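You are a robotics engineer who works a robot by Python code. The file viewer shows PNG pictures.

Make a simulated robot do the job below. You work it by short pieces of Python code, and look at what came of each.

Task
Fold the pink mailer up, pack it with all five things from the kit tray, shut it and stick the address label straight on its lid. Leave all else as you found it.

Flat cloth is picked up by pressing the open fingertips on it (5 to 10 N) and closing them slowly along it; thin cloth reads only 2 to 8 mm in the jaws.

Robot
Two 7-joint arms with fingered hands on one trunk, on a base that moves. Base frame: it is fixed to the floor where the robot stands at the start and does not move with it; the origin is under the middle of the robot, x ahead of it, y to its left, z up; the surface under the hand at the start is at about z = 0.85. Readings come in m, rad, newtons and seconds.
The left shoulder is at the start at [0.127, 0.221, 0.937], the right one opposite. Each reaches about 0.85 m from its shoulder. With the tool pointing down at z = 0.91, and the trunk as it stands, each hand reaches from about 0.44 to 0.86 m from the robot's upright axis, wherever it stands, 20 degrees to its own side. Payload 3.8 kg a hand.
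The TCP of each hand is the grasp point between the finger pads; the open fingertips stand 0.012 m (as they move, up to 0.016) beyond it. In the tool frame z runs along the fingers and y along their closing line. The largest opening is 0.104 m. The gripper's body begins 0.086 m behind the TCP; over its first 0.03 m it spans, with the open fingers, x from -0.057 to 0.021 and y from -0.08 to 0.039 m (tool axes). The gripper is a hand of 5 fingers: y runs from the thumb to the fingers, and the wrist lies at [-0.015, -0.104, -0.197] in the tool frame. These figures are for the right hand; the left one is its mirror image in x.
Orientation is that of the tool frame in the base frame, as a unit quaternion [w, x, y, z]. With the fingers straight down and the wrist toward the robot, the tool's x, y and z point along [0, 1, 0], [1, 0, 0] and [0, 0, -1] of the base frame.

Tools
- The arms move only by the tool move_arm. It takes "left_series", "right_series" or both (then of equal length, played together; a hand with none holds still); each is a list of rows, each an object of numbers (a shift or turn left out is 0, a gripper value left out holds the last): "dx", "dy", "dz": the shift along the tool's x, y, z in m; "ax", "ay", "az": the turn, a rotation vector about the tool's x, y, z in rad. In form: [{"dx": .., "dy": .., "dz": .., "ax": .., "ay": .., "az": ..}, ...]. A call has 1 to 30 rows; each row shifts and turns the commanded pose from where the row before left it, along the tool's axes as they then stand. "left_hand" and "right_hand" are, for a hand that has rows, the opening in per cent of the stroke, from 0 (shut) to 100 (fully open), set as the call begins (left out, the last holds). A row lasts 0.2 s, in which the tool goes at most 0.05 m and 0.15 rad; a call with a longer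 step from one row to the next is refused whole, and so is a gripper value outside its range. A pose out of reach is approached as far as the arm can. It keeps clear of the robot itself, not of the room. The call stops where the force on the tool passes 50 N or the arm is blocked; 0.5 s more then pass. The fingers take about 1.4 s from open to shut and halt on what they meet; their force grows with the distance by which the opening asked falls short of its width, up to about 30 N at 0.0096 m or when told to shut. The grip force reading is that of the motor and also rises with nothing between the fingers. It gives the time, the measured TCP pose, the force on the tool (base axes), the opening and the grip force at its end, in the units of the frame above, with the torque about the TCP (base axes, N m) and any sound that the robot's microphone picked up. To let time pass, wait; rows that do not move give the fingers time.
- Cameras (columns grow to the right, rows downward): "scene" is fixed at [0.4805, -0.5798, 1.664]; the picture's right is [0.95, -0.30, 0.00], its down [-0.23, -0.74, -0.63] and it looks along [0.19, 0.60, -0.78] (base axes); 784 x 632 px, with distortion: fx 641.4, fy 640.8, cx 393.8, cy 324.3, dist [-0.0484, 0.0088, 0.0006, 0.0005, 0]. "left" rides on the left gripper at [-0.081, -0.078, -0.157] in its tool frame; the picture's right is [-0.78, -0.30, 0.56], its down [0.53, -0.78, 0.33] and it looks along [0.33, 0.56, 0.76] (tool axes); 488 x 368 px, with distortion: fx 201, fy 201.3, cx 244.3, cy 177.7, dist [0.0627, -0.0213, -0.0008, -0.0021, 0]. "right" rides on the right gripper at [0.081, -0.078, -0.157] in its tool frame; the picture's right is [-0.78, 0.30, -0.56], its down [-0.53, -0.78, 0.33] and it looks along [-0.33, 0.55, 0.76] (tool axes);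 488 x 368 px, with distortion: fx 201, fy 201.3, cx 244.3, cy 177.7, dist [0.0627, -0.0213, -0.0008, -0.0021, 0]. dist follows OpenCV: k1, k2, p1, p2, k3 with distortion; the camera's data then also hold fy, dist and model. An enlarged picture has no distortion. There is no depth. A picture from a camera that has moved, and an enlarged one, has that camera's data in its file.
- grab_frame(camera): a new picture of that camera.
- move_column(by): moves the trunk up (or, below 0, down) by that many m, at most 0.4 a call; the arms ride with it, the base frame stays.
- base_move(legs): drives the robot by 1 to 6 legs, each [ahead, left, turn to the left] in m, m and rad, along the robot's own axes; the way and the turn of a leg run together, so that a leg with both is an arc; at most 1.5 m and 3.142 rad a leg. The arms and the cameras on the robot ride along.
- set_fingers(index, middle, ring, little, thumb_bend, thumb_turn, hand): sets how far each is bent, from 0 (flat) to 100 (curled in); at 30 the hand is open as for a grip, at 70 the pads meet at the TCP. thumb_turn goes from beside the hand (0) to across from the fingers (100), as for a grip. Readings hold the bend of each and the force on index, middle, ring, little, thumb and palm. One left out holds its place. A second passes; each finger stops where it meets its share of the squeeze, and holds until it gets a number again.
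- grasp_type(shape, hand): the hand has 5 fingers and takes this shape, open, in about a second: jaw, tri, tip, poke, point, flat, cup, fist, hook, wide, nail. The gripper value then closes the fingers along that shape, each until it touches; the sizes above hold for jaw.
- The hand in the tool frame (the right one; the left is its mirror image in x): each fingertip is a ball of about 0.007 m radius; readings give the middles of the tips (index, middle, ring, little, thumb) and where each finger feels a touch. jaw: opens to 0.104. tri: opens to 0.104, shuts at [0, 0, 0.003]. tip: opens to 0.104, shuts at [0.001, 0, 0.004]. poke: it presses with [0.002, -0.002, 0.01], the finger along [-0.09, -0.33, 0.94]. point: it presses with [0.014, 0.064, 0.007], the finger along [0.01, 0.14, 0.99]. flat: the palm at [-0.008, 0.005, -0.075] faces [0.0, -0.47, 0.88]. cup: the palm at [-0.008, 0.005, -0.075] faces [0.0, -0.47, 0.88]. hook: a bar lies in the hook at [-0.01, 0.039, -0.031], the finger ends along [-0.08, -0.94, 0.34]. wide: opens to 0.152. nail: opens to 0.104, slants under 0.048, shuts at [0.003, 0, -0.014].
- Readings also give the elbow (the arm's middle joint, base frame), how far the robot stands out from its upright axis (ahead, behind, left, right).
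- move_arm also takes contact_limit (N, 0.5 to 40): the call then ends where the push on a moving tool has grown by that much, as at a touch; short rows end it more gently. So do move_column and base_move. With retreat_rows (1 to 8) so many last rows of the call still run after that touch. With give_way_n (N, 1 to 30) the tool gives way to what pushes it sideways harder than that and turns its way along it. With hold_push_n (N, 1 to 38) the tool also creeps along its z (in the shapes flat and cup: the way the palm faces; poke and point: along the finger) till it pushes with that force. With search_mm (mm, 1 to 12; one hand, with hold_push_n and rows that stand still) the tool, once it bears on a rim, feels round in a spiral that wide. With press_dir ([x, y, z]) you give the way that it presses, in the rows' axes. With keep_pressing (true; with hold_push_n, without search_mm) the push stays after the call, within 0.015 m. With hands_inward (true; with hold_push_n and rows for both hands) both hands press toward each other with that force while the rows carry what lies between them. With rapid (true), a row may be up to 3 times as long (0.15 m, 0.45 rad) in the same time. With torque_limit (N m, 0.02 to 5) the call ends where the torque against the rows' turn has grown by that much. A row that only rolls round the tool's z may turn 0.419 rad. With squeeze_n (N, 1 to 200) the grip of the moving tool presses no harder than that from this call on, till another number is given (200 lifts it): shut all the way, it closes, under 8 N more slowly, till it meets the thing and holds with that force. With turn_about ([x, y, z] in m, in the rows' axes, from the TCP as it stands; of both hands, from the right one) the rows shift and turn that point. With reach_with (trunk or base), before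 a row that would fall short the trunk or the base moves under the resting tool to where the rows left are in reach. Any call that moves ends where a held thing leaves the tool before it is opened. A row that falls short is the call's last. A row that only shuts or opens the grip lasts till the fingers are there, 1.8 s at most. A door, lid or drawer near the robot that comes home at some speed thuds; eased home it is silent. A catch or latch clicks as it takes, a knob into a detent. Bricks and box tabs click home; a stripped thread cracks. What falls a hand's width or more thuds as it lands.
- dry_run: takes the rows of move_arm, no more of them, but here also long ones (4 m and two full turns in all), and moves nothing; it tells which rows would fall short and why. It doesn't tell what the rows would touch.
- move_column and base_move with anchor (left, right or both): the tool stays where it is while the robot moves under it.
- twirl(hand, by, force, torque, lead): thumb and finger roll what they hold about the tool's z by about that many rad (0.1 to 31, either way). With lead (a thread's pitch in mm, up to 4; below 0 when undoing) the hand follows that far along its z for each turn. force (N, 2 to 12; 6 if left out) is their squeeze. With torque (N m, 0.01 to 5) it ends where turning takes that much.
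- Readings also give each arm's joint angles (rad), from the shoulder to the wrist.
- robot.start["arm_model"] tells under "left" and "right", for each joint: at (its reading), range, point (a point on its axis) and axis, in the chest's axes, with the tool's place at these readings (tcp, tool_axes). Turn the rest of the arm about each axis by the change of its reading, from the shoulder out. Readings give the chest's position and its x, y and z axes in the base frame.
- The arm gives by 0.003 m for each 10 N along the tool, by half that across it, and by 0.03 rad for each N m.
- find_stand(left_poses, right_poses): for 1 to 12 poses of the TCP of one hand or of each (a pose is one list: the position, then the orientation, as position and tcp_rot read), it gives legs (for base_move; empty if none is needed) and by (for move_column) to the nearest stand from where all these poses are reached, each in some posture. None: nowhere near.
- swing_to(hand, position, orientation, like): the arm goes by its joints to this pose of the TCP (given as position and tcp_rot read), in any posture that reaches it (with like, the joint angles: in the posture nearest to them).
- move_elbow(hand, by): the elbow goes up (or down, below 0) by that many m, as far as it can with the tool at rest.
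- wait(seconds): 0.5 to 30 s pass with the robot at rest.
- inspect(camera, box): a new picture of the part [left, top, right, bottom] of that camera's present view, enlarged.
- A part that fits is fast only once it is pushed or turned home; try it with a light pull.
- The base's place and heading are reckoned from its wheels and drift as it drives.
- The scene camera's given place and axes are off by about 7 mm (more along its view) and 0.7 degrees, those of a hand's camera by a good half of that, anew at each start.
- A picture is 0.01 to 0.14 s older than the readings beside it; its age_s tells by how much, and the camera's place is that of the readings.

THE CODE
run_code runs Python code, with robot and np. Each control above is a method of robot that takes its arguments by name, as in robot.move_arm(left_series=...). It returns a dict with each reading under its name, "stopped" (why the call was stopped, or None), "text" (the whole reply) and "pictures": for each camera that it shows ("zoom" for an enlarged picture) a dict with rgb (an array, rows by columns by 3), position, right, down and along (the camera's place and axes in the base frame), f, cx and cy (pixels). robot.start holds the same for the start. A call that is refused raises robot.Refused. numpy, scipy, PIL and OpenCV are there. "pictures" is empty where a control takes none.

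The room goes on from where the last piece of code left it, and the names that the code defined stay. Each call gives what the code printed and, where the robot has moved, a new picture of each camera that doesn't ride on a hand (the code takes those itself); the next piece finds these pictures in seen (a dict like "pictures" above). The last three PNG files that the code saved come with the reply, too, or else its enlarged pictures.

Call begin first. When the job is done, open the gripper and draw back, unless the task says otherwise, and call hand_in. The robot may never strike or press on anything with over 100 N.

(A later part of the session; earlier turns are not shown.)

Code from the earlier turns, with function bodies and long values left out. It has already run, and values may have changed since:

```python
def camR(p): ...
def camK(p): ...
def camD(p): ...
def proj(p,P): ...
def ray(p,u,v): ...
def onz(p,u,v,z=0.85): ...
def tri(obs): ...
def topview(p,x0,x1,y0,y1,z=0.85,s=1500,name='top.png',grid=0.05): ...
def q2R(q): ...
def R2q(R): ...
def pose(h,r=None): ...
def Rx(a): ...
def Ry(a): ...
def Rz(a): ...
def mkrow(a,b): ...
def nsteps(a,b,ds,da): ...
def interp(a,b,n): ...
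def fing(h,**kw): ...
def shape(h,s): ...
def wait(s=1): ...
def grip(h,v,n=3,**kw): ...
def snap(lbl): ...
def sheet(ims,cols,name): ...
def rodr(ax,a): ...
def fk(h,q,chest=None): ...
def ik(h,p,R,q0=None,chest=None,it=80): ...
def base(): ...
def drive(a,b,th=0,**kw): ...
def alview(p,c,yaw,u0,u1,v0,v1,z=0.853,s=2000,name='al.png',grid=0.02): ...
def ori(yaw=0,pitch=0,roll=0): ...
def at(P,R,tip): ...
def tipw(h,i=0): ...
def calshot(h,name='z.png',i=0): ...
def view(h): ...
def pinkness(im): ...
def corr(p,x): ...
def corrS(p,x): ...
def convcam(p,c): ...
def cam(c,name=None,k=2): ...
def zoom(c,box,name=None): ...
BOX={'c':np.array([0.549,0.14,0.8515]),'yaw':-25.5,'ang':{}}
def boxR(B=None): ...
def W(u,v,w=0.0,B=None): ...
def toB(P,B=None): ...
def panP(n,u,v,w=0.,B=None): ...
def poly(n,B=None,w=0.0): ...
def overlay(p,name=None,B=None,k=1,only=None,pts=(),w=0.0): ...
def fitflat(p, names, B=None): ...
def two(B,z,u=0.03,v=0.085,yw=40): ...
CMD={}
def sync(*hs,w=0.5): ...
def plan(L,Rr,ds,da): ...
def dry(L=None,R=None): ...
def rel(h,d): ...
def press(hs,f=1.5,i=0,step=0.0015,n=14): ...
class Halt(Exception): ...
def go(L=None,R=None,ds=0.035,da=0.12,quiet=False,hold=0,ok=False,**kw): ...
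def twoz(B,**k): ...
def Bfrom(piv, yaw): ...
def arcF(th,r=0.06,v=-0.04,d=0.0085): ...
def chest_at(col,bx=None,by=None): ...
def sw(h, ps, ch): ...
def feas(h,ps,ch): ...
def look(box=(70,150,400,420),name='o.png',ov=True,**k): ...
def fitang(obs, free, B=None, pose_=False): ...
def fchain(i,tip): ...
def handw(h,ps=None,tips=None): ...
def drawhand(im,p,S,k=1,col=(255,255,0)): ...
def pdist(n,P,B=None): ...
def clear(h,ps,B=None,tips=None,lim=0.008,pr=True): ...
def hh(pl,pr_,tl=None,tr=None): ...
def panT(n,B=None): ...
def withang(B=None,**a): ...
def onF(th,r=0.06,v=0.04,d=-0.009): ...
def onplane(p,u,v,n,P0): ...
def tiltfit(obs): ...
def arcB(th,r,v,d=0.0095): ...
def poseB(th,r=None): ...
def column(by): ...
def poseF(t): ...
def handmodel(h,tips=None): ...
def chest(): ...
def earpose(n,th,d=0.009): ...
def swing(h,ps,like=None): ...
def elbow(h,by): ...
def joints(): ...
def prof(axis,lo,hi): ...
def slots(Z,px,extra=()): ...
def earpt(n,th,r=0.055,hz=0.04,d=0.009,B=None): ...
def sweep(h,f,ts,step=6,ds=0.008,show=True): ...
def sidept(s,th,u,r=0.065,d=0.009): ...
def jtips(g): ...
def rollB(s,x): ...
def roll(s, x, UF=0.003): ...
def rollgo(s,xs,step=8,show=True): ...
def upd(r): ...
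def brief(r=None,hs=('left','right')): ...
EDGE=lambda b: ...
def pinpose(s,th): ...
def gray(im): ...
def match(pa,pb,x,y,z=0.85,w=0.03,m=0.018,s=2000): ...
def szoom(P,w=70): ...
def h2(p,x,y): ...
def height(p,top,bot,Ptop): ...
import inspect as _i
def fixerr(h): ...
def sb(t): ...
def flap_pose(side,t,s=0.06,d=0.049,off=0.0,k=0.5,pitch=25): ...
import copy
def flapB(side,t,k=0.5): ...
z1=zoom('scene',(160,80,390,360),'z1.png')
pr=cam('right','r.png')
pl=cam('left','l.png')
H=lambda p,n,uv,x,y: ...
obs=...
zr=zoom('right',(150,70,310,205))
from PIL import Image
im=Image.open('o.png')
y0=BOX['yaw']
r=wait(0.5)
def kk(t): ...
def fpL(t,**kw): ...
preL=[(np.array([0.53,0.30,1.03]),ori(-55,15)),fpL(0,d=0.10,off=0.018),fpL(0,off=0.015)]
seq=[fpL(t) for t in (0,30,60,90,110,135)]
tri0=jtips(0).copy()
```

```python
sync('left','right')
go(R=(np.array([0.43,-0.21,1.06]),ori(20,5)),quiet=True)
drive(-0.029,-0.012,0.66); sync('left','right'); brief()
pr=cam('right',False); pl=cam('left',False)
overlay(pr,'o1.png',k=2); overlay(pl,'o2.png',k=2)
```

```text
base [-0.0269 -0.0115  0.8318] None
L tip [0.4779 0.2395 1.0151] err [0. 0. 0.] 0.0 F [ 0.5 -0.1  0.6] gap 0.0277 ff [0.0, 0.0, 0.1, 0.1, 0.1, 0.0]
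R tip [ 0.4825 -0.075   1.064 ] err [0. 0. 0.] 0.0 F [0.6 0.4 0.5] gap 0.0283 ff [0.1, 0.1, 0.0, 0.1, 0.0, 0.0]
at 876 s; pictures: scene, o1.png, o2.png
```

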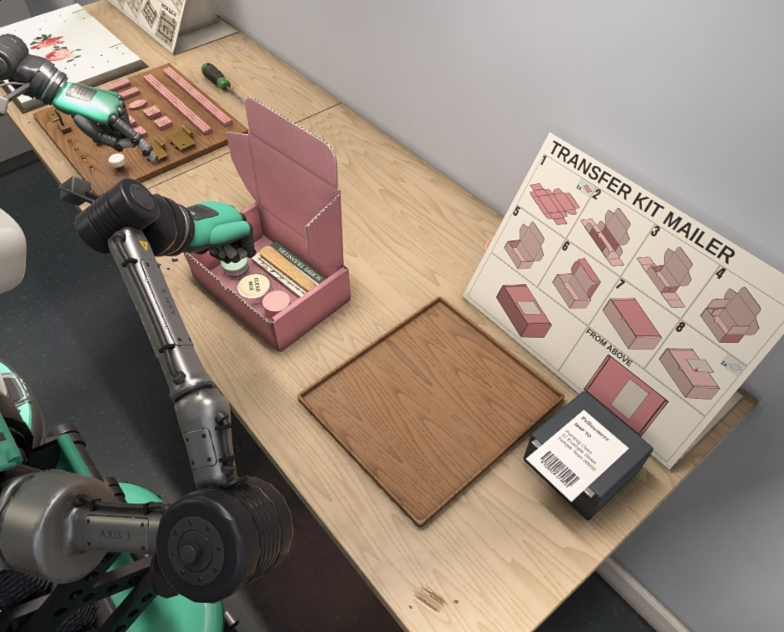

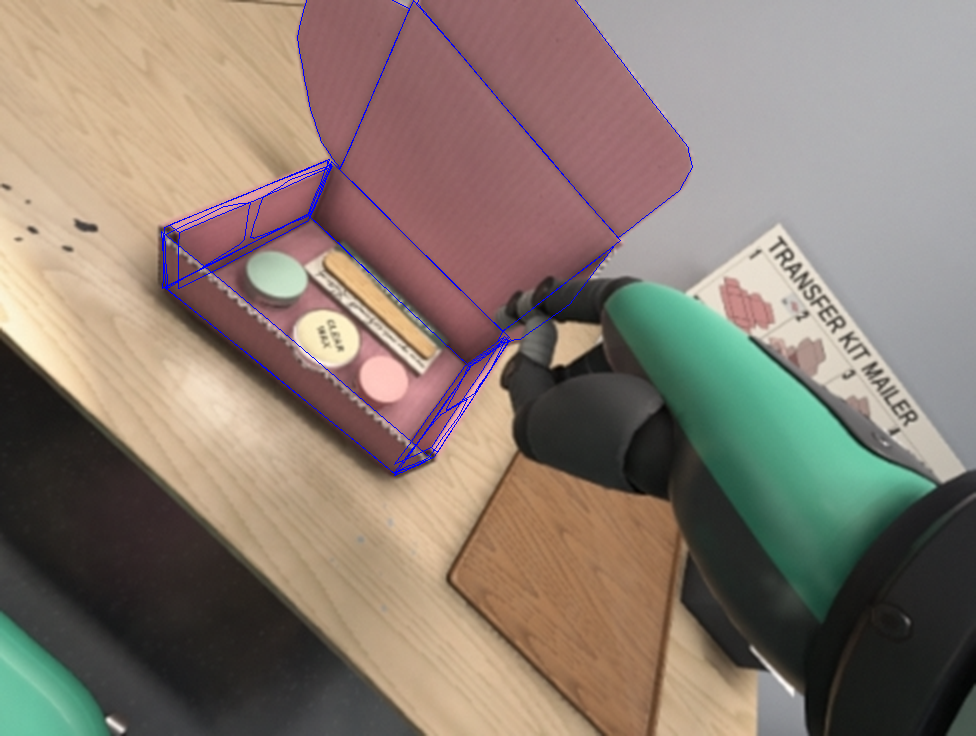

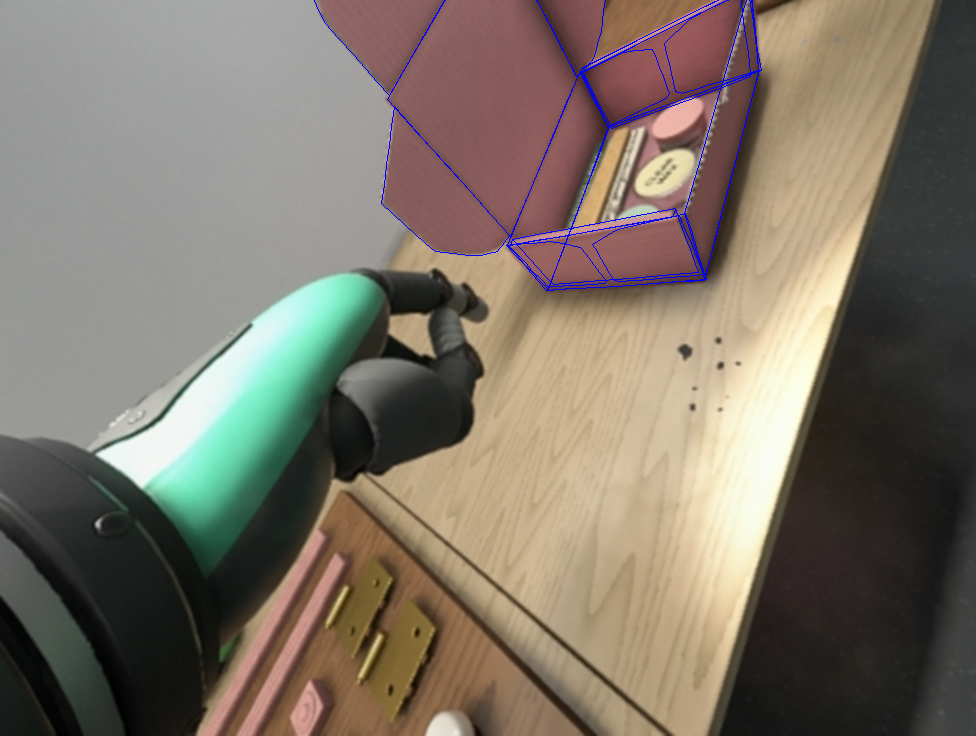

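```python
dry(preL+seq,None)
go(L=preL[:2],hold=1)
go(R=(np.array([0.45,-0.06,1.03]),ori(y0,0)),quiet=True)
shape('right','tri'); r=grip('right',4,n=6); sync('right'); tpT=np.array(r['right_fingertips']); print(tpT)
RH=ori(y0,0)
go(R=[(W(-0.02,0.005,0.13),RH),(W(-0.02,0.005,0.05),RH)],ds=0.02,hold=1)
e=fixerr('right'); e[2]=0
go(R=(W(-0.02,0.007,0.026)-e,RH),ds=0.003,contact_limit=3,ok=True)
print(toB(pose('right')[0])); joints()
cam('right','r.png'); look(pts=[tipw('left',0),tipw('right',0)])
```

```text
every row is in reach
left fingertips at the last pose, as now bent (base frame): [[0.5, 0.294, 0.988], [0.426, 0.348, 1.01], [0.427, 0.363, 1.013], [0.43, 0.375, 1.016], [0.466, 0.31, 1.007]]
L tip [0.6147 0.2197 0.9837] err [-1.1  1.  -1.2] 0.003 F [-0.3 -0.3 -0.8] gap 0.0277 ff [0.1, 0.0, 0.0, 0.0, 0.0, 0.1]
[[ 0.0086  0.0089  0.0025]
 [-0.0091  0.0086  0.0043]
 [-0.0248 -0.0069 -0.0551]
 [-0.0361 -0.0081 -0.0619]
 [ 0.0002 -0.0099  0.0024]]
R tip [0.5229 0.0116 0.9006] err [-0.2 -0.1  1.6] 0.007 F [ 0.1 -0.  -0.5] gap 0.0038 ff [0.1, 0.0, 0.0, 0.1, 0.1, 0.0]
  [888] stopped in row 9 (right hand): the force on the tool changed by as much as was asked; the commanded pose now lies on the row's line, as far along as the tool got
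R tip [0.5213 0.0128 0.8818] err [-1.6 -1.   6.8] 0.007 F [0.1 0.4 0.9] gap 0.0049 ff [0.0, 0.6, 0.0, 0.0, 0.6, 0.1]
[-0.0227  0.0052  0.0316]
left [1.621, 0.63, -0.457, 0.764, 1.792, -1.799, -1.218] [0.3046 0.3718 0.9782]
right [2.051, 0.511, -1.555, 1.925, 1.126, -1.445, 1.333] [ 0.3385 -0.3456  1.0622]
at 889 s; pictures: scene, r.png, o.png
```

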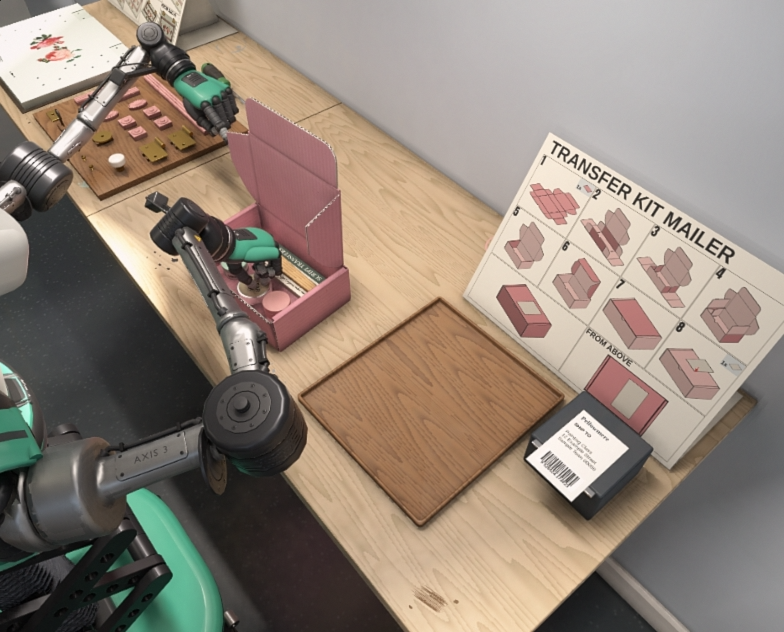

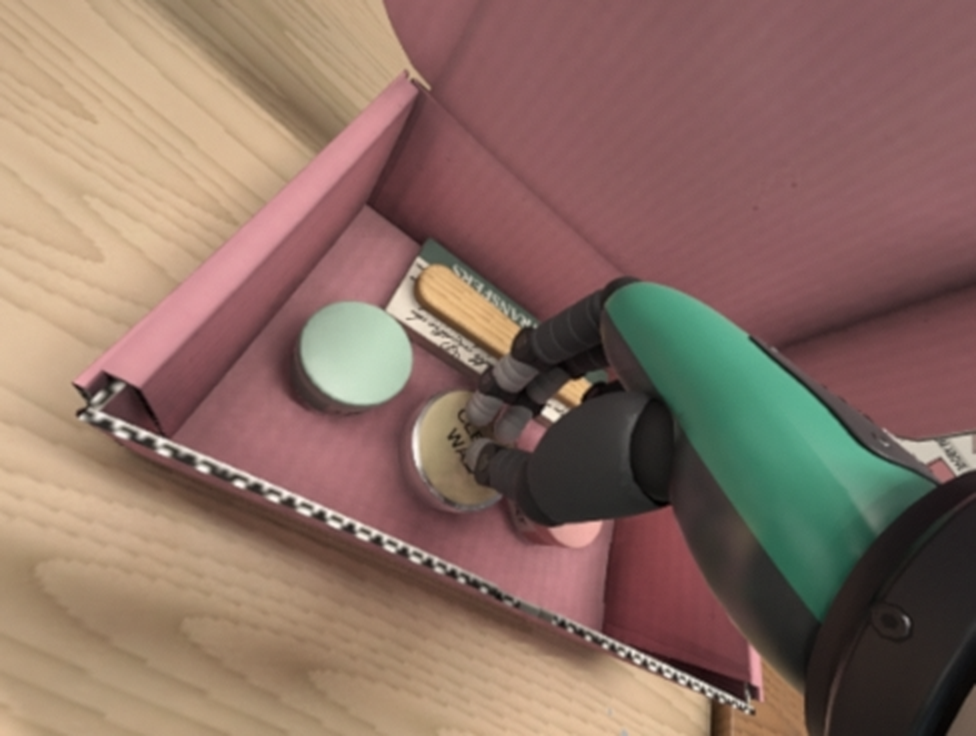

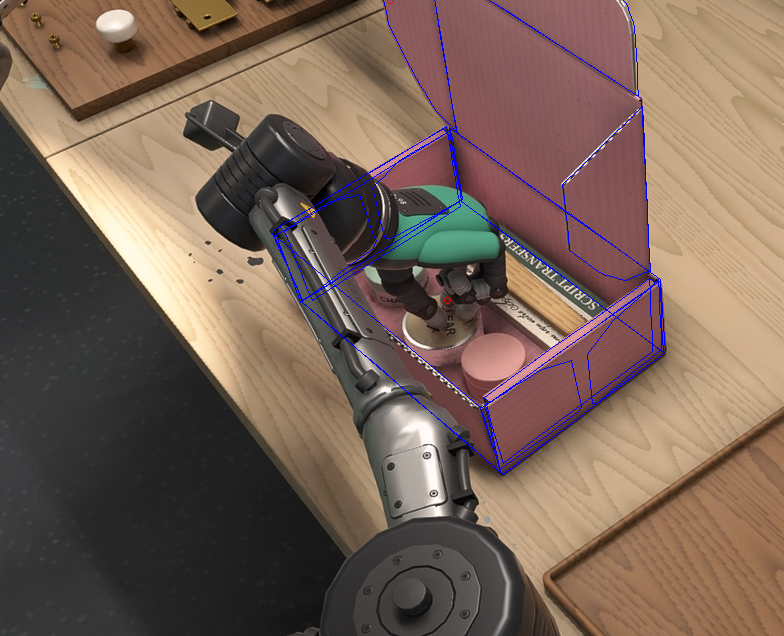

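```python
def pressF(h,F,step=0.0012,n=12):
    for k in range(n):
        P,R=CMD[h][:2]
        r=go(**{('L' if h=='left' else 'R'):(P-np.array([0,0,step]),R)},quiet=True,hold=2)
        f=r.get(h+'_mean force') or r[h+'_wrist_force']
        if f[2]>=F: break
    print(h,'press',k+1,np.round(f,1))
    return r
sync('right')
pressF('right',11.5); 
go(L=preL[2],ds=0.012,hold=1)
go(L=[fpL(t) for t in (0,10,20,30,45,60)],ds=0.008,da=0.06,ok=True); brief()
cam('left','l0.png')
go(L=[fpL(t) for t in (70,80,90)],ds=0.008,da=0.06,ok=True); brief()
cam('left','l.png'); look((150,80,400,370),B=flapB('L',90,kk(90)),pts=[tipw('left',0)])
```

```text
right press 6 [-0.2 -1.1 13.4]
L tip [0.6204 0.1675 0.9831] err [ 0.7  0.7 -1.9] 0.005 F [-0.1  0.7 -0.1] gap 0.0277 ff [0.1, 0.1, 0.0, 0.0, 0.0, 0.0]
L tip [0.5529 0.1437 0.9782] err [0.8 0.9 0.6] 0.007 F [1.4 2.5 0.4] gap 0.0272 ff [2.7, 0.1, 0.1, 0.0, 0.0, 0.1]
L tip [0.5529 0.1437 0.9782] err [0.8 0.9 0.6] 0.007 F [1.4 2.5 0.4] gap 0.0272 ff [2.7, 0.1, 0.1, 0.0, 0.0, 0.1]
R tip [0.5214 0.0137 0.8813] err [0.4 1.7 9.2] 0.007 F [-1.2 -1.8 14. ] gap 0.0049 ff [0.0, 0.0, 0.0, 0.0, 13.7, 0.0]
L tip [0.5535 0.1228 0.9825] err [-0.7  2.2 -2.5] 0.002 F [-0.6  2.3  0.6] gap 0.0266 ff [2.3, 0.1, 0.0, 0.0, 0.0, 0.0]
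L tip [0.5535 0.1228 0.9825] err [-0.7  2.2 -2.5] 0.002 F [-0.6  2.3  0.6] gap 0.0266 ff [2.3, 0.1, 0.0, 0.0, 0.0, 0.0]
R tip [0.5214 0.0137 0.8814] err [0.4 1.7 9.3] 0.005 F [-1.1 -1.8 12.2] gap 0.0051 ff [0.1, 0.0, 0.1, 0.1, 13.0, 0.0]
at 902 s; pictures: scene, l0.png, l.png, o.png
```

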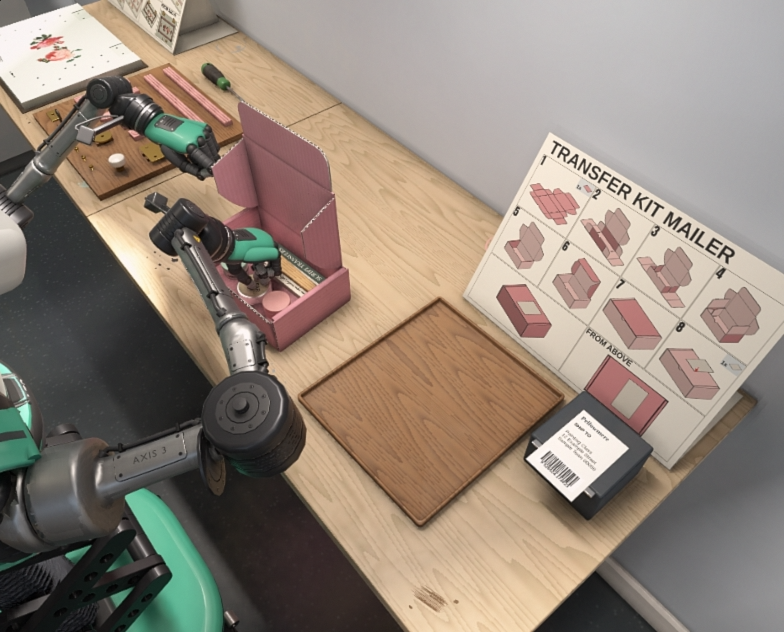

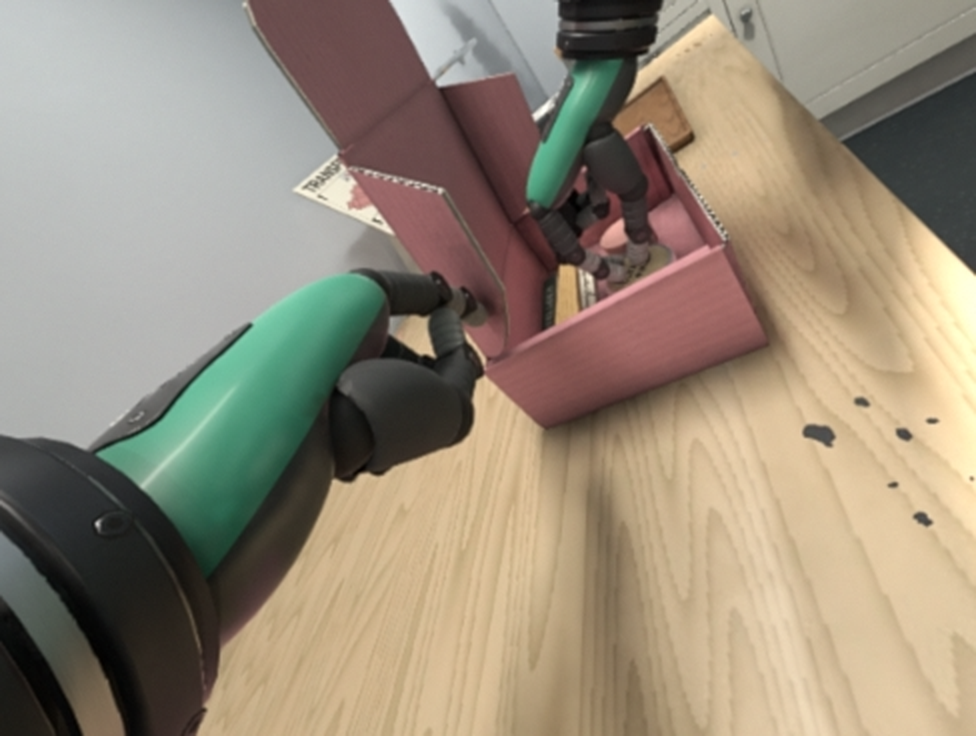

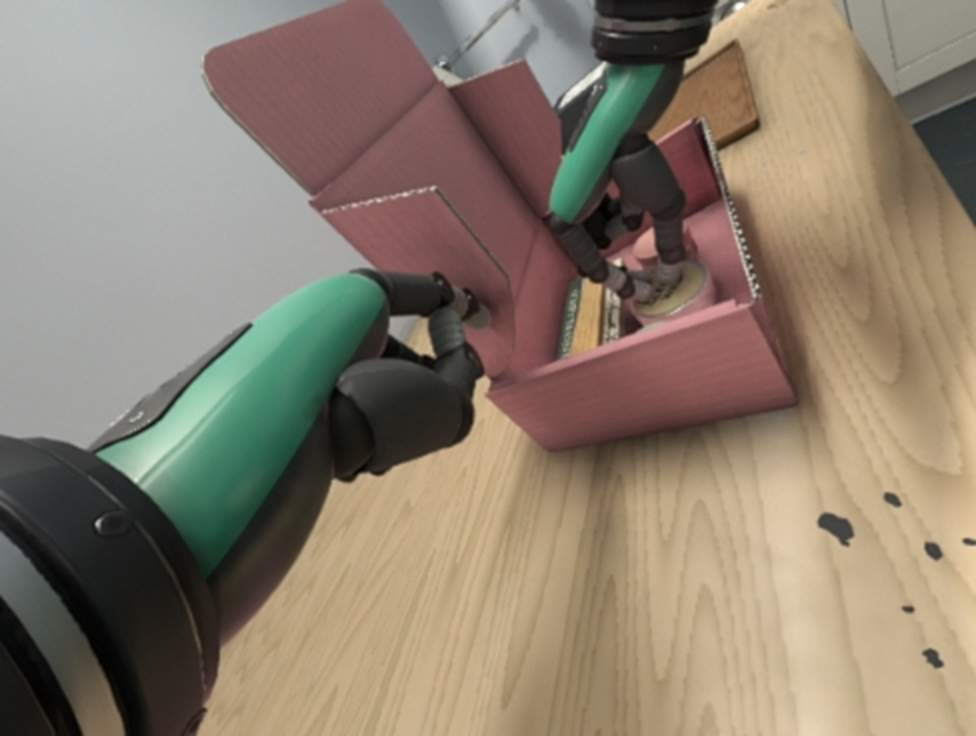

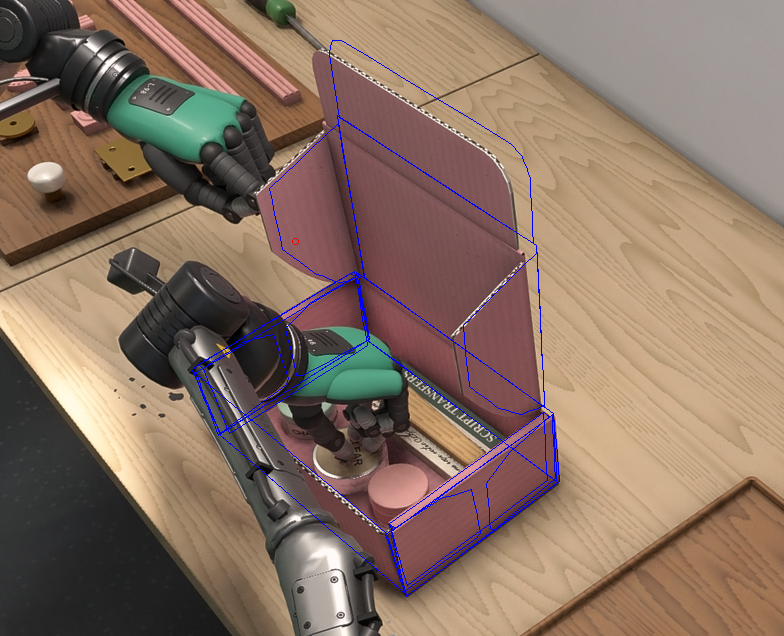

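```python
go(L=[fpL(t) for t in (100,110,120,128,135)],ds=0.007,da=0.06,ok=True,hold=1); brief()
zs1=zoom('scene',(180,80,370,290),'z.png')
go(L=[fpL(t) for t in (120,105,92)]+[fpL(85,k=0,off=0.025)],ds=0.008,da=0.06,ok=True,hold=1)
z1=zoom('scene',(160,80,390,360),'z1.png'); pl=cam('left','l.png')
```

```text
L tip [0.5722 0.0919 0.9862] err [ 0.2  2.2 -0.8] 0.012 F [-1.8  1.7  0.9] gap 0.0266 ff [3.6, 0.0, 0.0, 0.0, 0.0, 0.0]
L tip [0.5722 0.0919 0.9862] err [ 0.2  2.2 -0.8] 0.012 F [-1.8  1.7  0.9] gap 0.0266 ff [3.6, 0.0, 0.0, 0.0, 0.0, 0.0]
R tip [0.5215 0.0138 0.8818] err [0.5 1.7 9.6] 0.008 F [ 0.2 -1.3 14.3] gap 0.0029 ff [1.8, 0.0, 0.0, 0.1, 11.7, 0.1]
L tip [0.5541 0.1488 0.9841] err [-0.2  1.  -2.7] 0.004 F [-0.6  0.4 -0.6] gap 0.0277 ff [0.1, 0.0, 0.0, 0.0, 0.0, 0.0]
at 907 s; pictures: scene, z.png, z1.png, l.png
```

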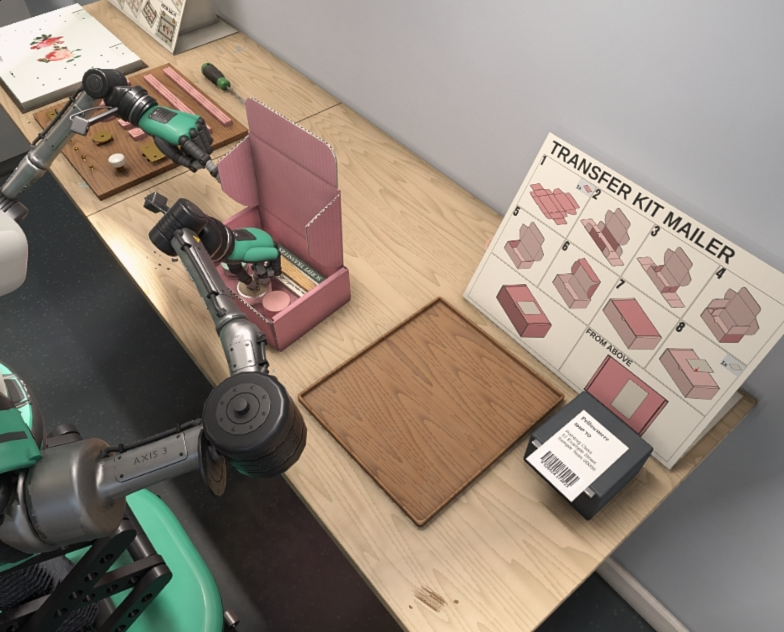

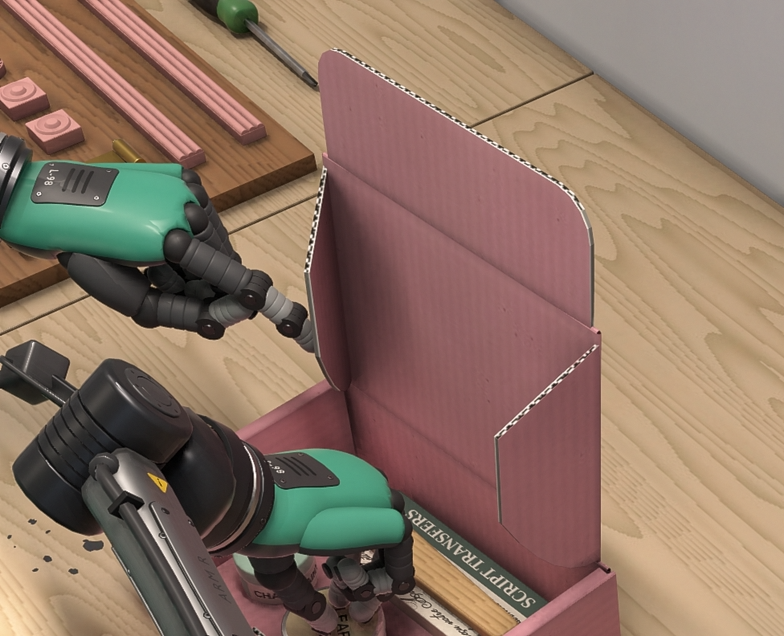

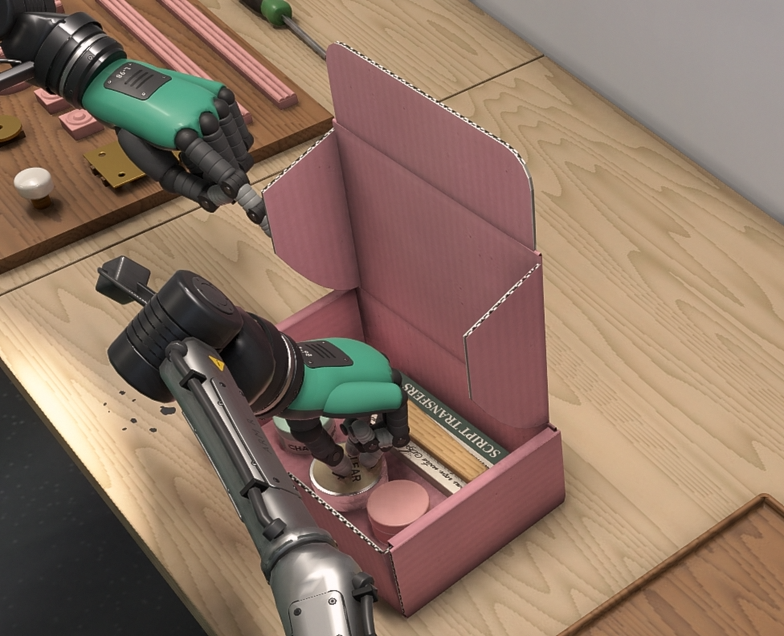

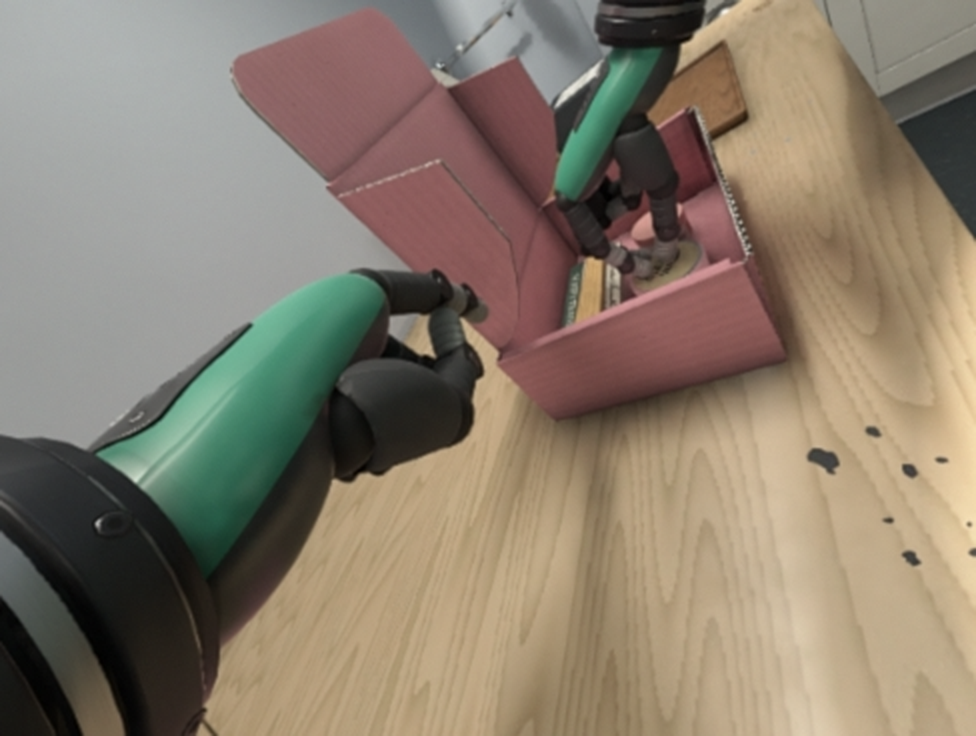

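```python
B2=copy.deepcopy(BOX); B2['ang']['fL']=130
fitang([(zs1,'fL',(0.271,0.174),(309,271)),(zs1,'fL',(0.216,0.174),(317,354)),(zs1,'lid',(0.301,0.1068),(326,155)),(zs1,'lid',(0.301,-0.1068),(599,331))],['lid','fL'],B=B2)
BOX['ang']['fL']=88
fitang([(z1,'fL',(0.271,0.174),(263,193)),(z1,'fL',(0.216,0.174),(273,250)),(z1,'lid',(0.301,0.1068),(335,121)),(z1,'lid',(0.301,-0.1068),(540,253)),H(pl,'fL',(0.271,0.174),441,161),H(pl,'fL',(0.216,0.174),512,240)],['lid','fL'])
```

```text
{'lid': np.float64(-2.9), 'fL': np.float64(130.9)} [] res [-1.8  1.4  1.4  5.   0.6 -1.8  2.9 -1. ]
{'lid': np.float64(-0.1), 'fL': np.float64(85.9)} [] res [-2.2 -1.5  1.8  4.9  0.  -1.5  2.   0.3 -0.3  0.7 -0.5  2.7]
at 907 s; pictures: none, as the robot has not moved
```

```python
go(L=[fpL(t) for t in (90,105,120,132,140)],ds=0.007,da=0.06,ok=True,hold=1); brief()
zs1=zoom('scene',(180,80,370,290),'z.png')
go(L=[fpL(t) for t in (120,105,95)]+[fpL(85,k=0,off=0.025)],ds=0.008,da=0.06,ok=True,hold=1)
z1=zoom('scene',(160,80,390,360),'z1.png'); overlay(z1,'o.png',B=withang(fL=90),only=['fL','fR','lid'])
```

```text
L tip [0.5728 0.0895 0.9856] err [-1.2  1.6 -0.8] 0.01 F [-2.2  2.8  1.7] gap 0.0266 ff [3.6, 0.1, 0.0, 0.0, 0.1, 0.0]
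L tip [0.5728 0.0895 0.9856] err [-1.2  1.6 -0.8] 0.01 F [-2.2  2.8  1.7] gap 0.0266 ff [3.6, 0.1, 0.0, 0.0, 0.1, 0.0]
R tip [0.5199 0.0134 0.8801] err [-1.1  1.4  8. ] 0.007 F [ 0.2 -0.7 11.2] gap 0.005 ff [4.6, 0.0, 0.1, 0.0, 6.9, 0.1]
L tip [0.5531 0.1485 0.9848] err [-0.9  0.6 -2.5] 0.008 F [ 1.4 -0.  -0.2] gap 0.0275 ff [0.1, 0.0, 0.0, 0.0, 0.0, 0.0]
at 913 s; pictures: scene, z.png, z1.png, o.png
```

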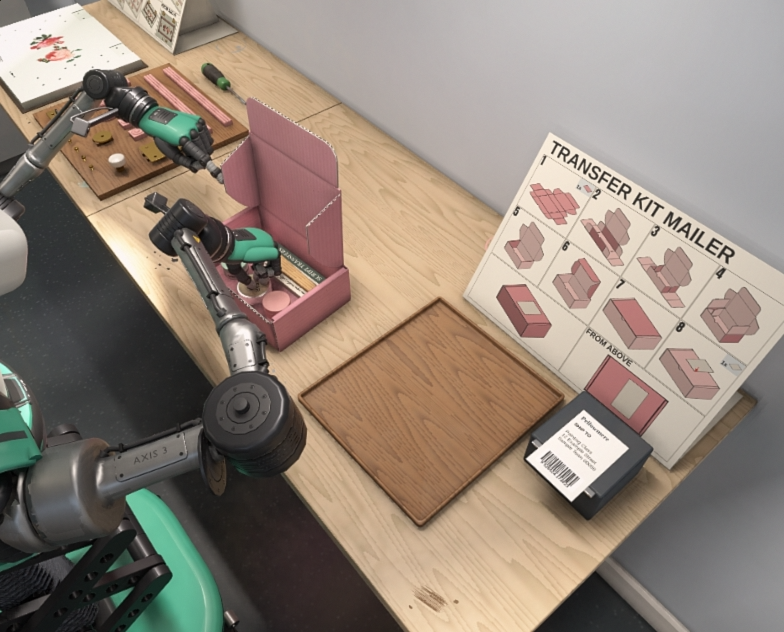

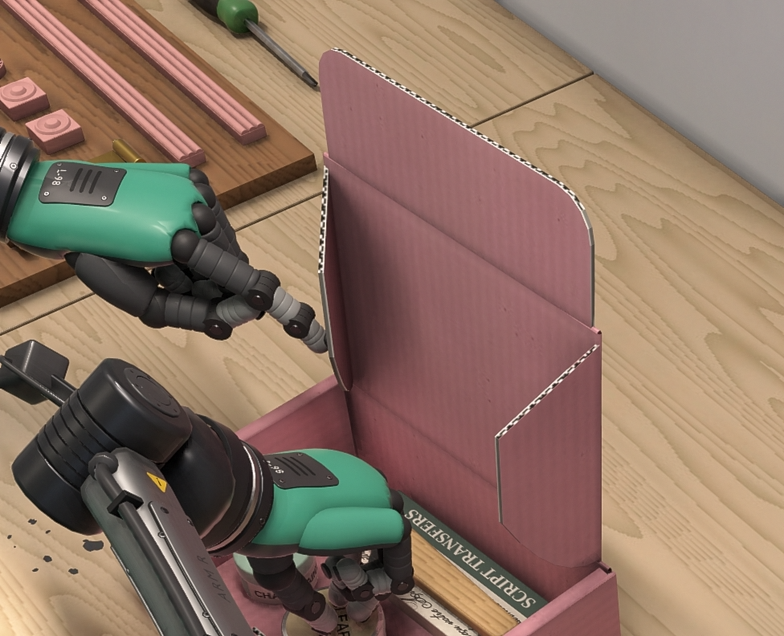

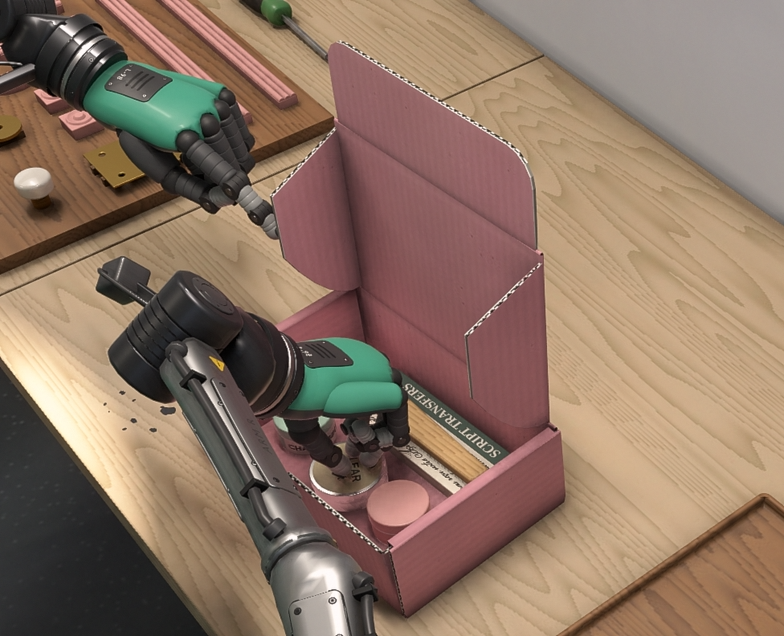

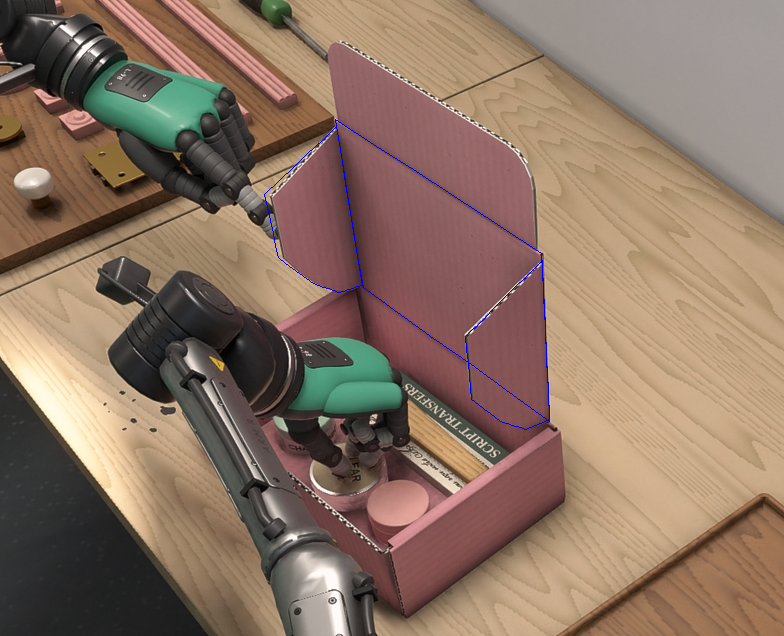

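```python
BOX['ang']['fL']=94; BOX['ang']['lid']=-0.5
sync('left','right')
P,R=CMD['right'][:2]
go(R=[(P+[0,0,0.015],R),(W(-0.02,0.0,0.125),RH),(np.array([0.45,-0.10,1.04]),ori(20,0)),(np.array([0.47,-0.24,1.10]),ori(45,10))],ds=0.02)
P,R=CMD['left'][:2]
go(L=[(P+[-0.03,0.03,0.02],R),(np.array([0.42,0.17,1.05]),ori(-30,20))])
shape('right','point'); r=fing('right',thumb_bend=100,thumb_turn=100); r=fing('left',index=0); r=wait(0.6)
tpR=np.array(r['right_fingertips']); tpLx=np.array(r['left_fingertips']); print(tpR[[0,4]],tpLx[[0,4]])
sync('left','right')
def tB(phi,th): return withang(lid=phi+(90-BOX['ang']['B']),tuck=th)   # phi from the vertical
def sup_pose(phi,s=0.112,v=0.0,off=0.0,yaw=-20,pitch=30):
    return at(panP('lid',0.1512+s,v,0.0085+off,tB(phi,0)),ori(y0+yaw,pitch),tpLx[0])
def tuck_pose(phi,th,l=0.056,v=0.0,off=0.0,yaw=85,pitch=15):
    return at(panP('tuck',0.301+l,v,-0.0085-off,tB(phi,th)),ori(y0+yaw,pitch),tpR[0])
for th in (0,30,60,90):
    for pt in (10,25):
        ps=tuck_pose(10,th,pitch=pt); print(th,pt,ps[0].round(3),sw('right',[ps],chest()),hh(sup_pose(10),ps),end=' '); clear('right',ps,B=tB(10,th),tips=tpR,lim=0.012)
for pt in (25,35,45):
    ps=sup_pose(10,pitch=pt); print(pt,ps[0].round(3),sw('left',[ps],chest()),end=' '); clear('left',ps,B=tB(10,92),tips=tpLx,lim=0.03)
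joints()
```

```text
R tip [ 0.4682 -0.2301  1.0906] err [-2.9 -1.3 -6.4] 0.007 F [-0.3 -1.2 -0.3] gap 0.0049 ff [0.0, 0.0, 0.0, 0.0, 0.0, 0.0]
L tip [0.4645 0.1265 1.0715] err [ 0.2 -2.1 -0.5] 0.005 F [-0.2 -0.6 -0.6] gap 0.0275 ff [0.0, 0.0, 0.0, 0.0, 0.1, 0.0]
[[ 0.0143  0.0628  0.0001]
 [ 0.012   0.0376 -0.0342]] [[-0.012   0.0965 -0.0248]
 [-0.0112  0.0366 -0.0331]]
0 10 [ 0.604 -0.055  1.119] [0.6214] (0.081, 'ix3', 'ix3') r ['tuck:ix3 0']
0 25 [ 0.604 -0.05   1.104] [0.5973] (0.081, 'ix3', 'ix3') r ['tuck:th2 -6']
30 10 [ 0.576 -0.058  1.111] [0.5927] (0.071, 'ix2', 'ix3') r ['tuck:ix3 -0']
30 25 [ 0.576 -0.053  1.095] [0.5683] (0.071, 'ix2', 'ix3') r ['tuck:th2 -0']
60 10 [ 0.556 -0.061  1.09 ] [0.565] (0.05, 'ix1', 'ix3') r ['tuck:ix3 -0']
60 25 [ 0.556 -0.056  1.074] [0.5418] (0.05, 'ix1', 'ix3') r ['tuck:ix3 -0']
90 10 [ 0.549 -0.062  1.061] [0.5464] (0.024, 'ix1', 'ix3') r ['tuck:ix3 0']
90 25 [ 0.549 -0.057  1.046] [0.5256] (0.024, 'ix1', 'ix3') r ['lid:lt1 1', 'tuck:rg1 -7']
25 [0.514 0.035 0.972] [0.315] l ['lid:ix3 0', 'tuck:palm -10', 'fL:lt1 8']
35 [0.526 0.032 0.959] [0.2961] l ['lid:ix3 0', 'tuck:palm 5', 'fL:palm 4']
45 [0.54  0.029 0.949] [0.2915] l ['lid:ix3 0', 'tuck:palm 21', 'fL:palm 4']
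left [1.36, 1.25, -0.26, 2.367, 1.55, -1.377, 0.515] [0.1648 0.4856 0.9855]
right [2.089, 1.241, -0.995, 1.868, 1.918, -1.459, 0.009] [ 0.1908 -0.4996  1.0489]
at 925 s; pictures: scene
```

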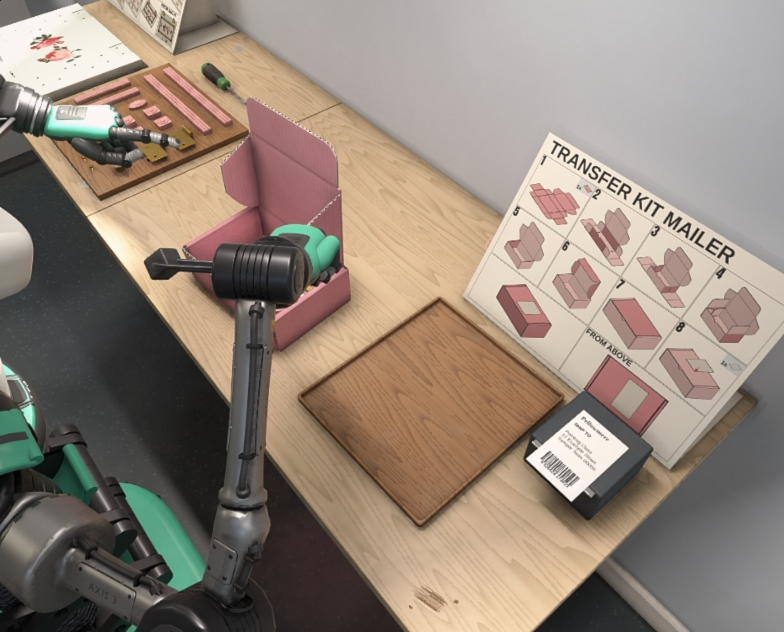

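```python
SP=dict(s=0.106,v=-0.005,yaw=-12,pitch=42)
for phi in (0,8,14):
    ps=sup_pose(phi,**SP); print(ps[0].round(3),sw('left',[ps],chest()),end=' '); clear('left',ps,B=tB(phi,92 if phi else 0),tips=tpLx,lim=0.025)
def TP(phi,th,**k):
    a=dict(yaw=55,pitch=float(np.interp(th,[0,90],[2,8])),v=-0.005); a.update(k); return tuck_pose(phi,th,**a)
for phi,th in ((0,0),(10,10),(10,30),(10,60),(10,90)):
    ps=TP(phi,th); print(th,ps[0].round(3),sw('right',[ps],chest()),hh(sup_pose(10,**SP),ps),end=' '); clear('right',ps,B=tB(phi,th),tips=tpR,lim=0.012)
appR=[(np.array([0.50,-0.16,1.19]),ori(55,5)),TP(0,0,l=0.105,off=0.012),TP(0,0,off=0.008)]
appL=[sup_pose(10,off=0.13,**SP),sup_pose(10,off=0.0,**SP)]
dry(None,appR+[TP(10,t) for t in (10,50,90)]); dry(appL,None);
print(hh(appL[0],appR[0]),hh(appL[0],CMD['right'][:2]))
```

```text
[0.553 0.02  0.949] [0.3178] l ['lid:ix3 0', 'fL:palm 23']
[0.538 0.018 0.947] [0.3061] l ['lid:ix3 -0', 'fL:palm 23']
[0.527 0.017 0.944] [0.2977] l ['lid:ix3 0', 'tuck:palm 20', 'fL:palm 23']
0 [ 0.607 -0.056  1.13 ] [0.5894] (0.095, 'ix3', 'ix3') r ['tuck:md1 -1']
10 [ 0.562 -0.062  1.126] [0.5475] (0.087, 'ix3', 'ix3') r ['tuck:ix3 -0']
30 [ 0.544 -0.064  1.118] [0.5238] (0.082, 'ix2', 'ix3') r ['tuck:ix3 -0']
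60 [ 0.524 -0.067  1.094] [0.4886] (0.064, 'ix1', 'ix3') r ['tuck:ix3 -0']
90 [ 0.517 -0.067  1.064] [0.4613] (0.037, 'ix1', 'ix3') r ['tuck:ix3 0']
every row is in reach
right fingertips at the last pose, as now bent (base frame): [[0.499, 0.195, 1.072], [0.515, 0.116, 1.118], [0.53, 0.111, 1.122], [0.541, 0.109, 1.125], [0.498, 0.164, 1.101]]
left hand would fall short: row 1, 2 (row 1: joint 4 at its end (1 is at the shoulder); short by 0.168 m and 0.471 rad; another posture of the arm reaches the last pose; with reach_with the robot looks for a place from which the rows are in reach)
left fingertips at the last pose, as now bent (base frame): [[0.545, 0.222, 1.029], [0.444, 0.214, 0.985], [0.435, 0.227, 0.987], [0.429, 0.237, 0.989], [0.497, 0.208, 0.996]]
(0.203, 'ix3', 'ix3') (0.188, 'ix3', 'ix3')
at 925 s; pictures: scene
```

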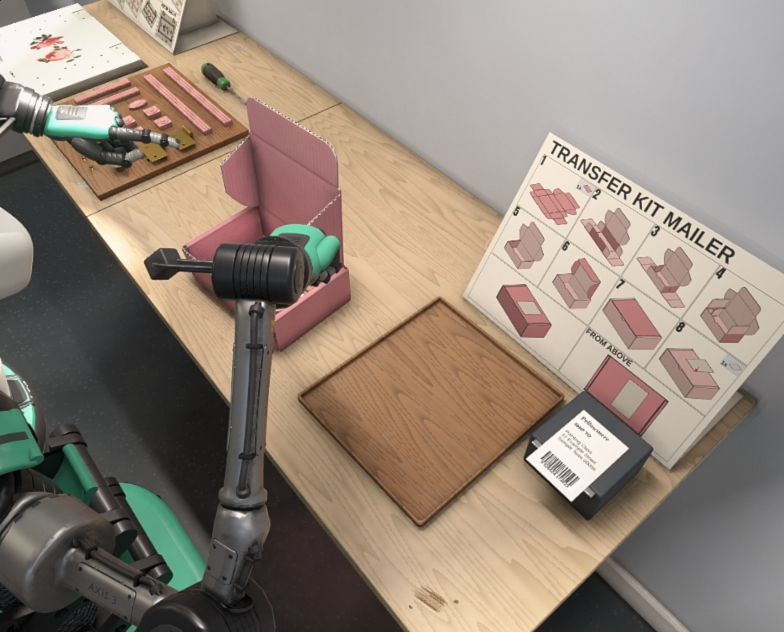

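```python
def TP(phi,th,**k):
    a=dict(yaw=float(np.interp(th,[0,40],[68,55])),pitch=float(np.interp(th,[0,90],[2,8])),v=-0.005); a.update(k); return tuck_pose(phi,th,**a)
appL=[at(W(-0.015,0.045,0.195),ori(y0-42,35),tpLx[0]),at(W(0.02,0.005,0.18),ori(y0-24,40),tpLx[0]),sup_pose(9,**SP)]
print(sw('left',appL,chest()))
for ps in appL: clear('left',ps,tips=tpLx,lim=0.03)
dry(appL,None)
appR=[(np.array([0.50,-0.16,1.19]),ori(55,5)),TP(0,0,l=0.105,off=0.012),TP(0,0,off=0.008)]
for ps in appR+[TP(0,0)]: clear('right',ps,tips=tpR,lim=0.02)
dry(None,appR+[TP(9,t) for t in (10,50,90)]);
```

```text
[0.2529 0.2613 0.3046]
l []
l []
l ['lid:ix3 21']
every row is in reach
left fingertips at the last pose, as now bent (base frame): [[0.546, 0.223, 1.03], [0.446, 0.215, 0.985], [0.436, 0.228, 0.987], [0.431, 0.238, 0.989], [0.499, 0.209, 0.997]]
r []
r []
r ['tuck:ix3 -2']
r ['tuck:ix3 -8']
right hand would fall short: row 2, 3 (row 2: the arm is stretched; short by 0.038 m and 0.087 rad; another posture of the arm reaches the last pose; with reach_with the robot looks for a place from which the rows are in reach)
right fingertips at the last pose, as now bent (base frame): [[0.501, 0.196, 1.073], [0.517, 0.117, 1.119], [0.532, 0.112, 1.123], [0.543, 0.11, 1.126], [0.5, 0.166, 1.103]]
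at 925 s; pictures: scene
```

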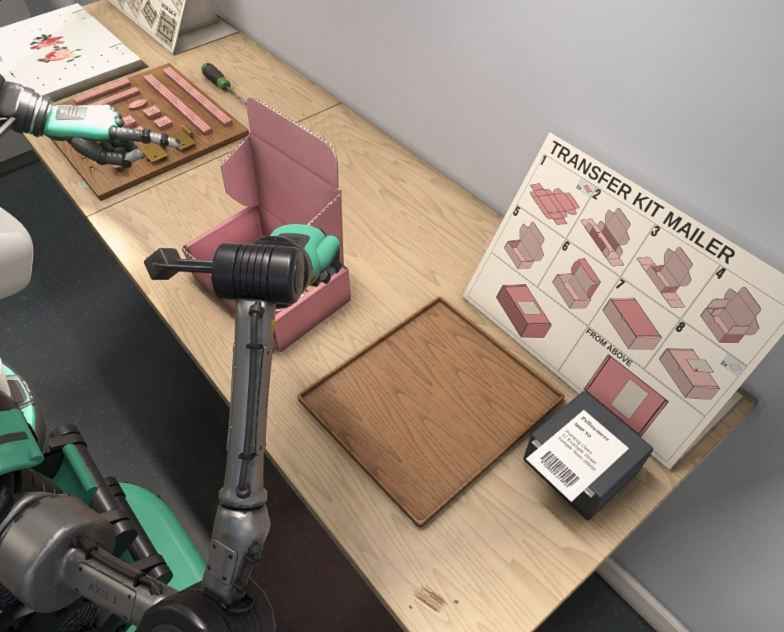

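```python
SP=dict(s=0.106,v=-0.062,yaw=-15,pitch=42)
def TP(phi,th,**k):
    a=dict(yaw=float(np.interp(th,[0,20,90],[85,82,60])),pitch=float(np.interp(th,[0,20,90],[25,22,8])),v=float(np.interp(th,[0,90],[-0.083,-0.078])),l=0.054); a.update(k); return tuck_pose(phi,th,**a)
appL=[at(W(-0.015,0.035,0.195),ori(y0-42,35),tpLx[0]),at(W(0.02,-0.035,0.18),ori(y0-26,40),tpLx[0]),sup_pose(9,**SP)]
print(sw('left',appL,chest()))
for ps in appL: clear('left',ps,tips=tpLx,lim=0.03)
clear('left',appL[-1],B=tB(10,92),tips=tpLx,lim=0.03)
dry(appL,None)
appR=[(np.array([0.56,-0.27,1.12]),ori(75,20)),TP(-2.5,0,v=-0.135,off=0.015),TP(-2.5,0,off=0.012)]
print(sw('right',appR,chest()))
for ps in appR: clear('right',ps,tips=tpR,lim=0.02)
for phi,th in ((-2.5,0),(9,8),(10,30),(10,60),(10,90)):
    ps=TP(phi,th); print(th,sw('right',[ps],chest()),hh(sup_pose(10,**SP),ps),end=' '); clear('right',ps,B=tB(phi,th),tips=tpR,lim=0.012)
dry(None,appR+[TP(9,t) for t in (10,50,90)]);
```

```text
[0.2541 0.2824 0.3371]
l []
l []
l ['lid:ix3 21']
l ['lid:ix3 -2', 'tuck:palm 23']
every row is in reach
left fingertips at the last pose, as now bent (base frame): [[0.574, 0.173, 1.03], [0.473, 0.17, 0.985], [0.464, 0.183, 0.987], [0.459, 0.195, 0.989], [0.526, 0.162, 0.996]]
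[0.5615 0.6787 0.6627]
r []
r []
r ['tuck:ix2 11']
0 [0.6519] (0.098, 'ix3', 'ix3') r ['tuck:ix3 -1']
8 [0.6047] (0.087, 'ix3', 'ix3') r ['tuck:ix3 -0']
30 [0.5683] (0.083, 'ix3', 'ix3') r ['tuck:ix3 0']
60 [0.52] (0.067, 'ix2', 'ix3') r ['tuck:ix3 0']
90 [0.4845] (0.043, 'ix1', 'ix3') r ['tuck:ix3 -0']
right hand would fall short: row 2, 3, 4 (row 2: the arm is stretched; short by 0.07 m and 0.157 rad; another posture of the arm reaches the last pose; with reach_with the robot looks for a place from which the rows are in reach)
right fingertips at the last pose, as now bent (base frame): [[0.539, 0.134, 1.073], [0.562, 0.056, 1.12], [0.577, 0.052, 1.123], [0.588, 0.052, 1.126], [0.54, 0.103, 1.103]]
at 925 s; pictures: scene
```

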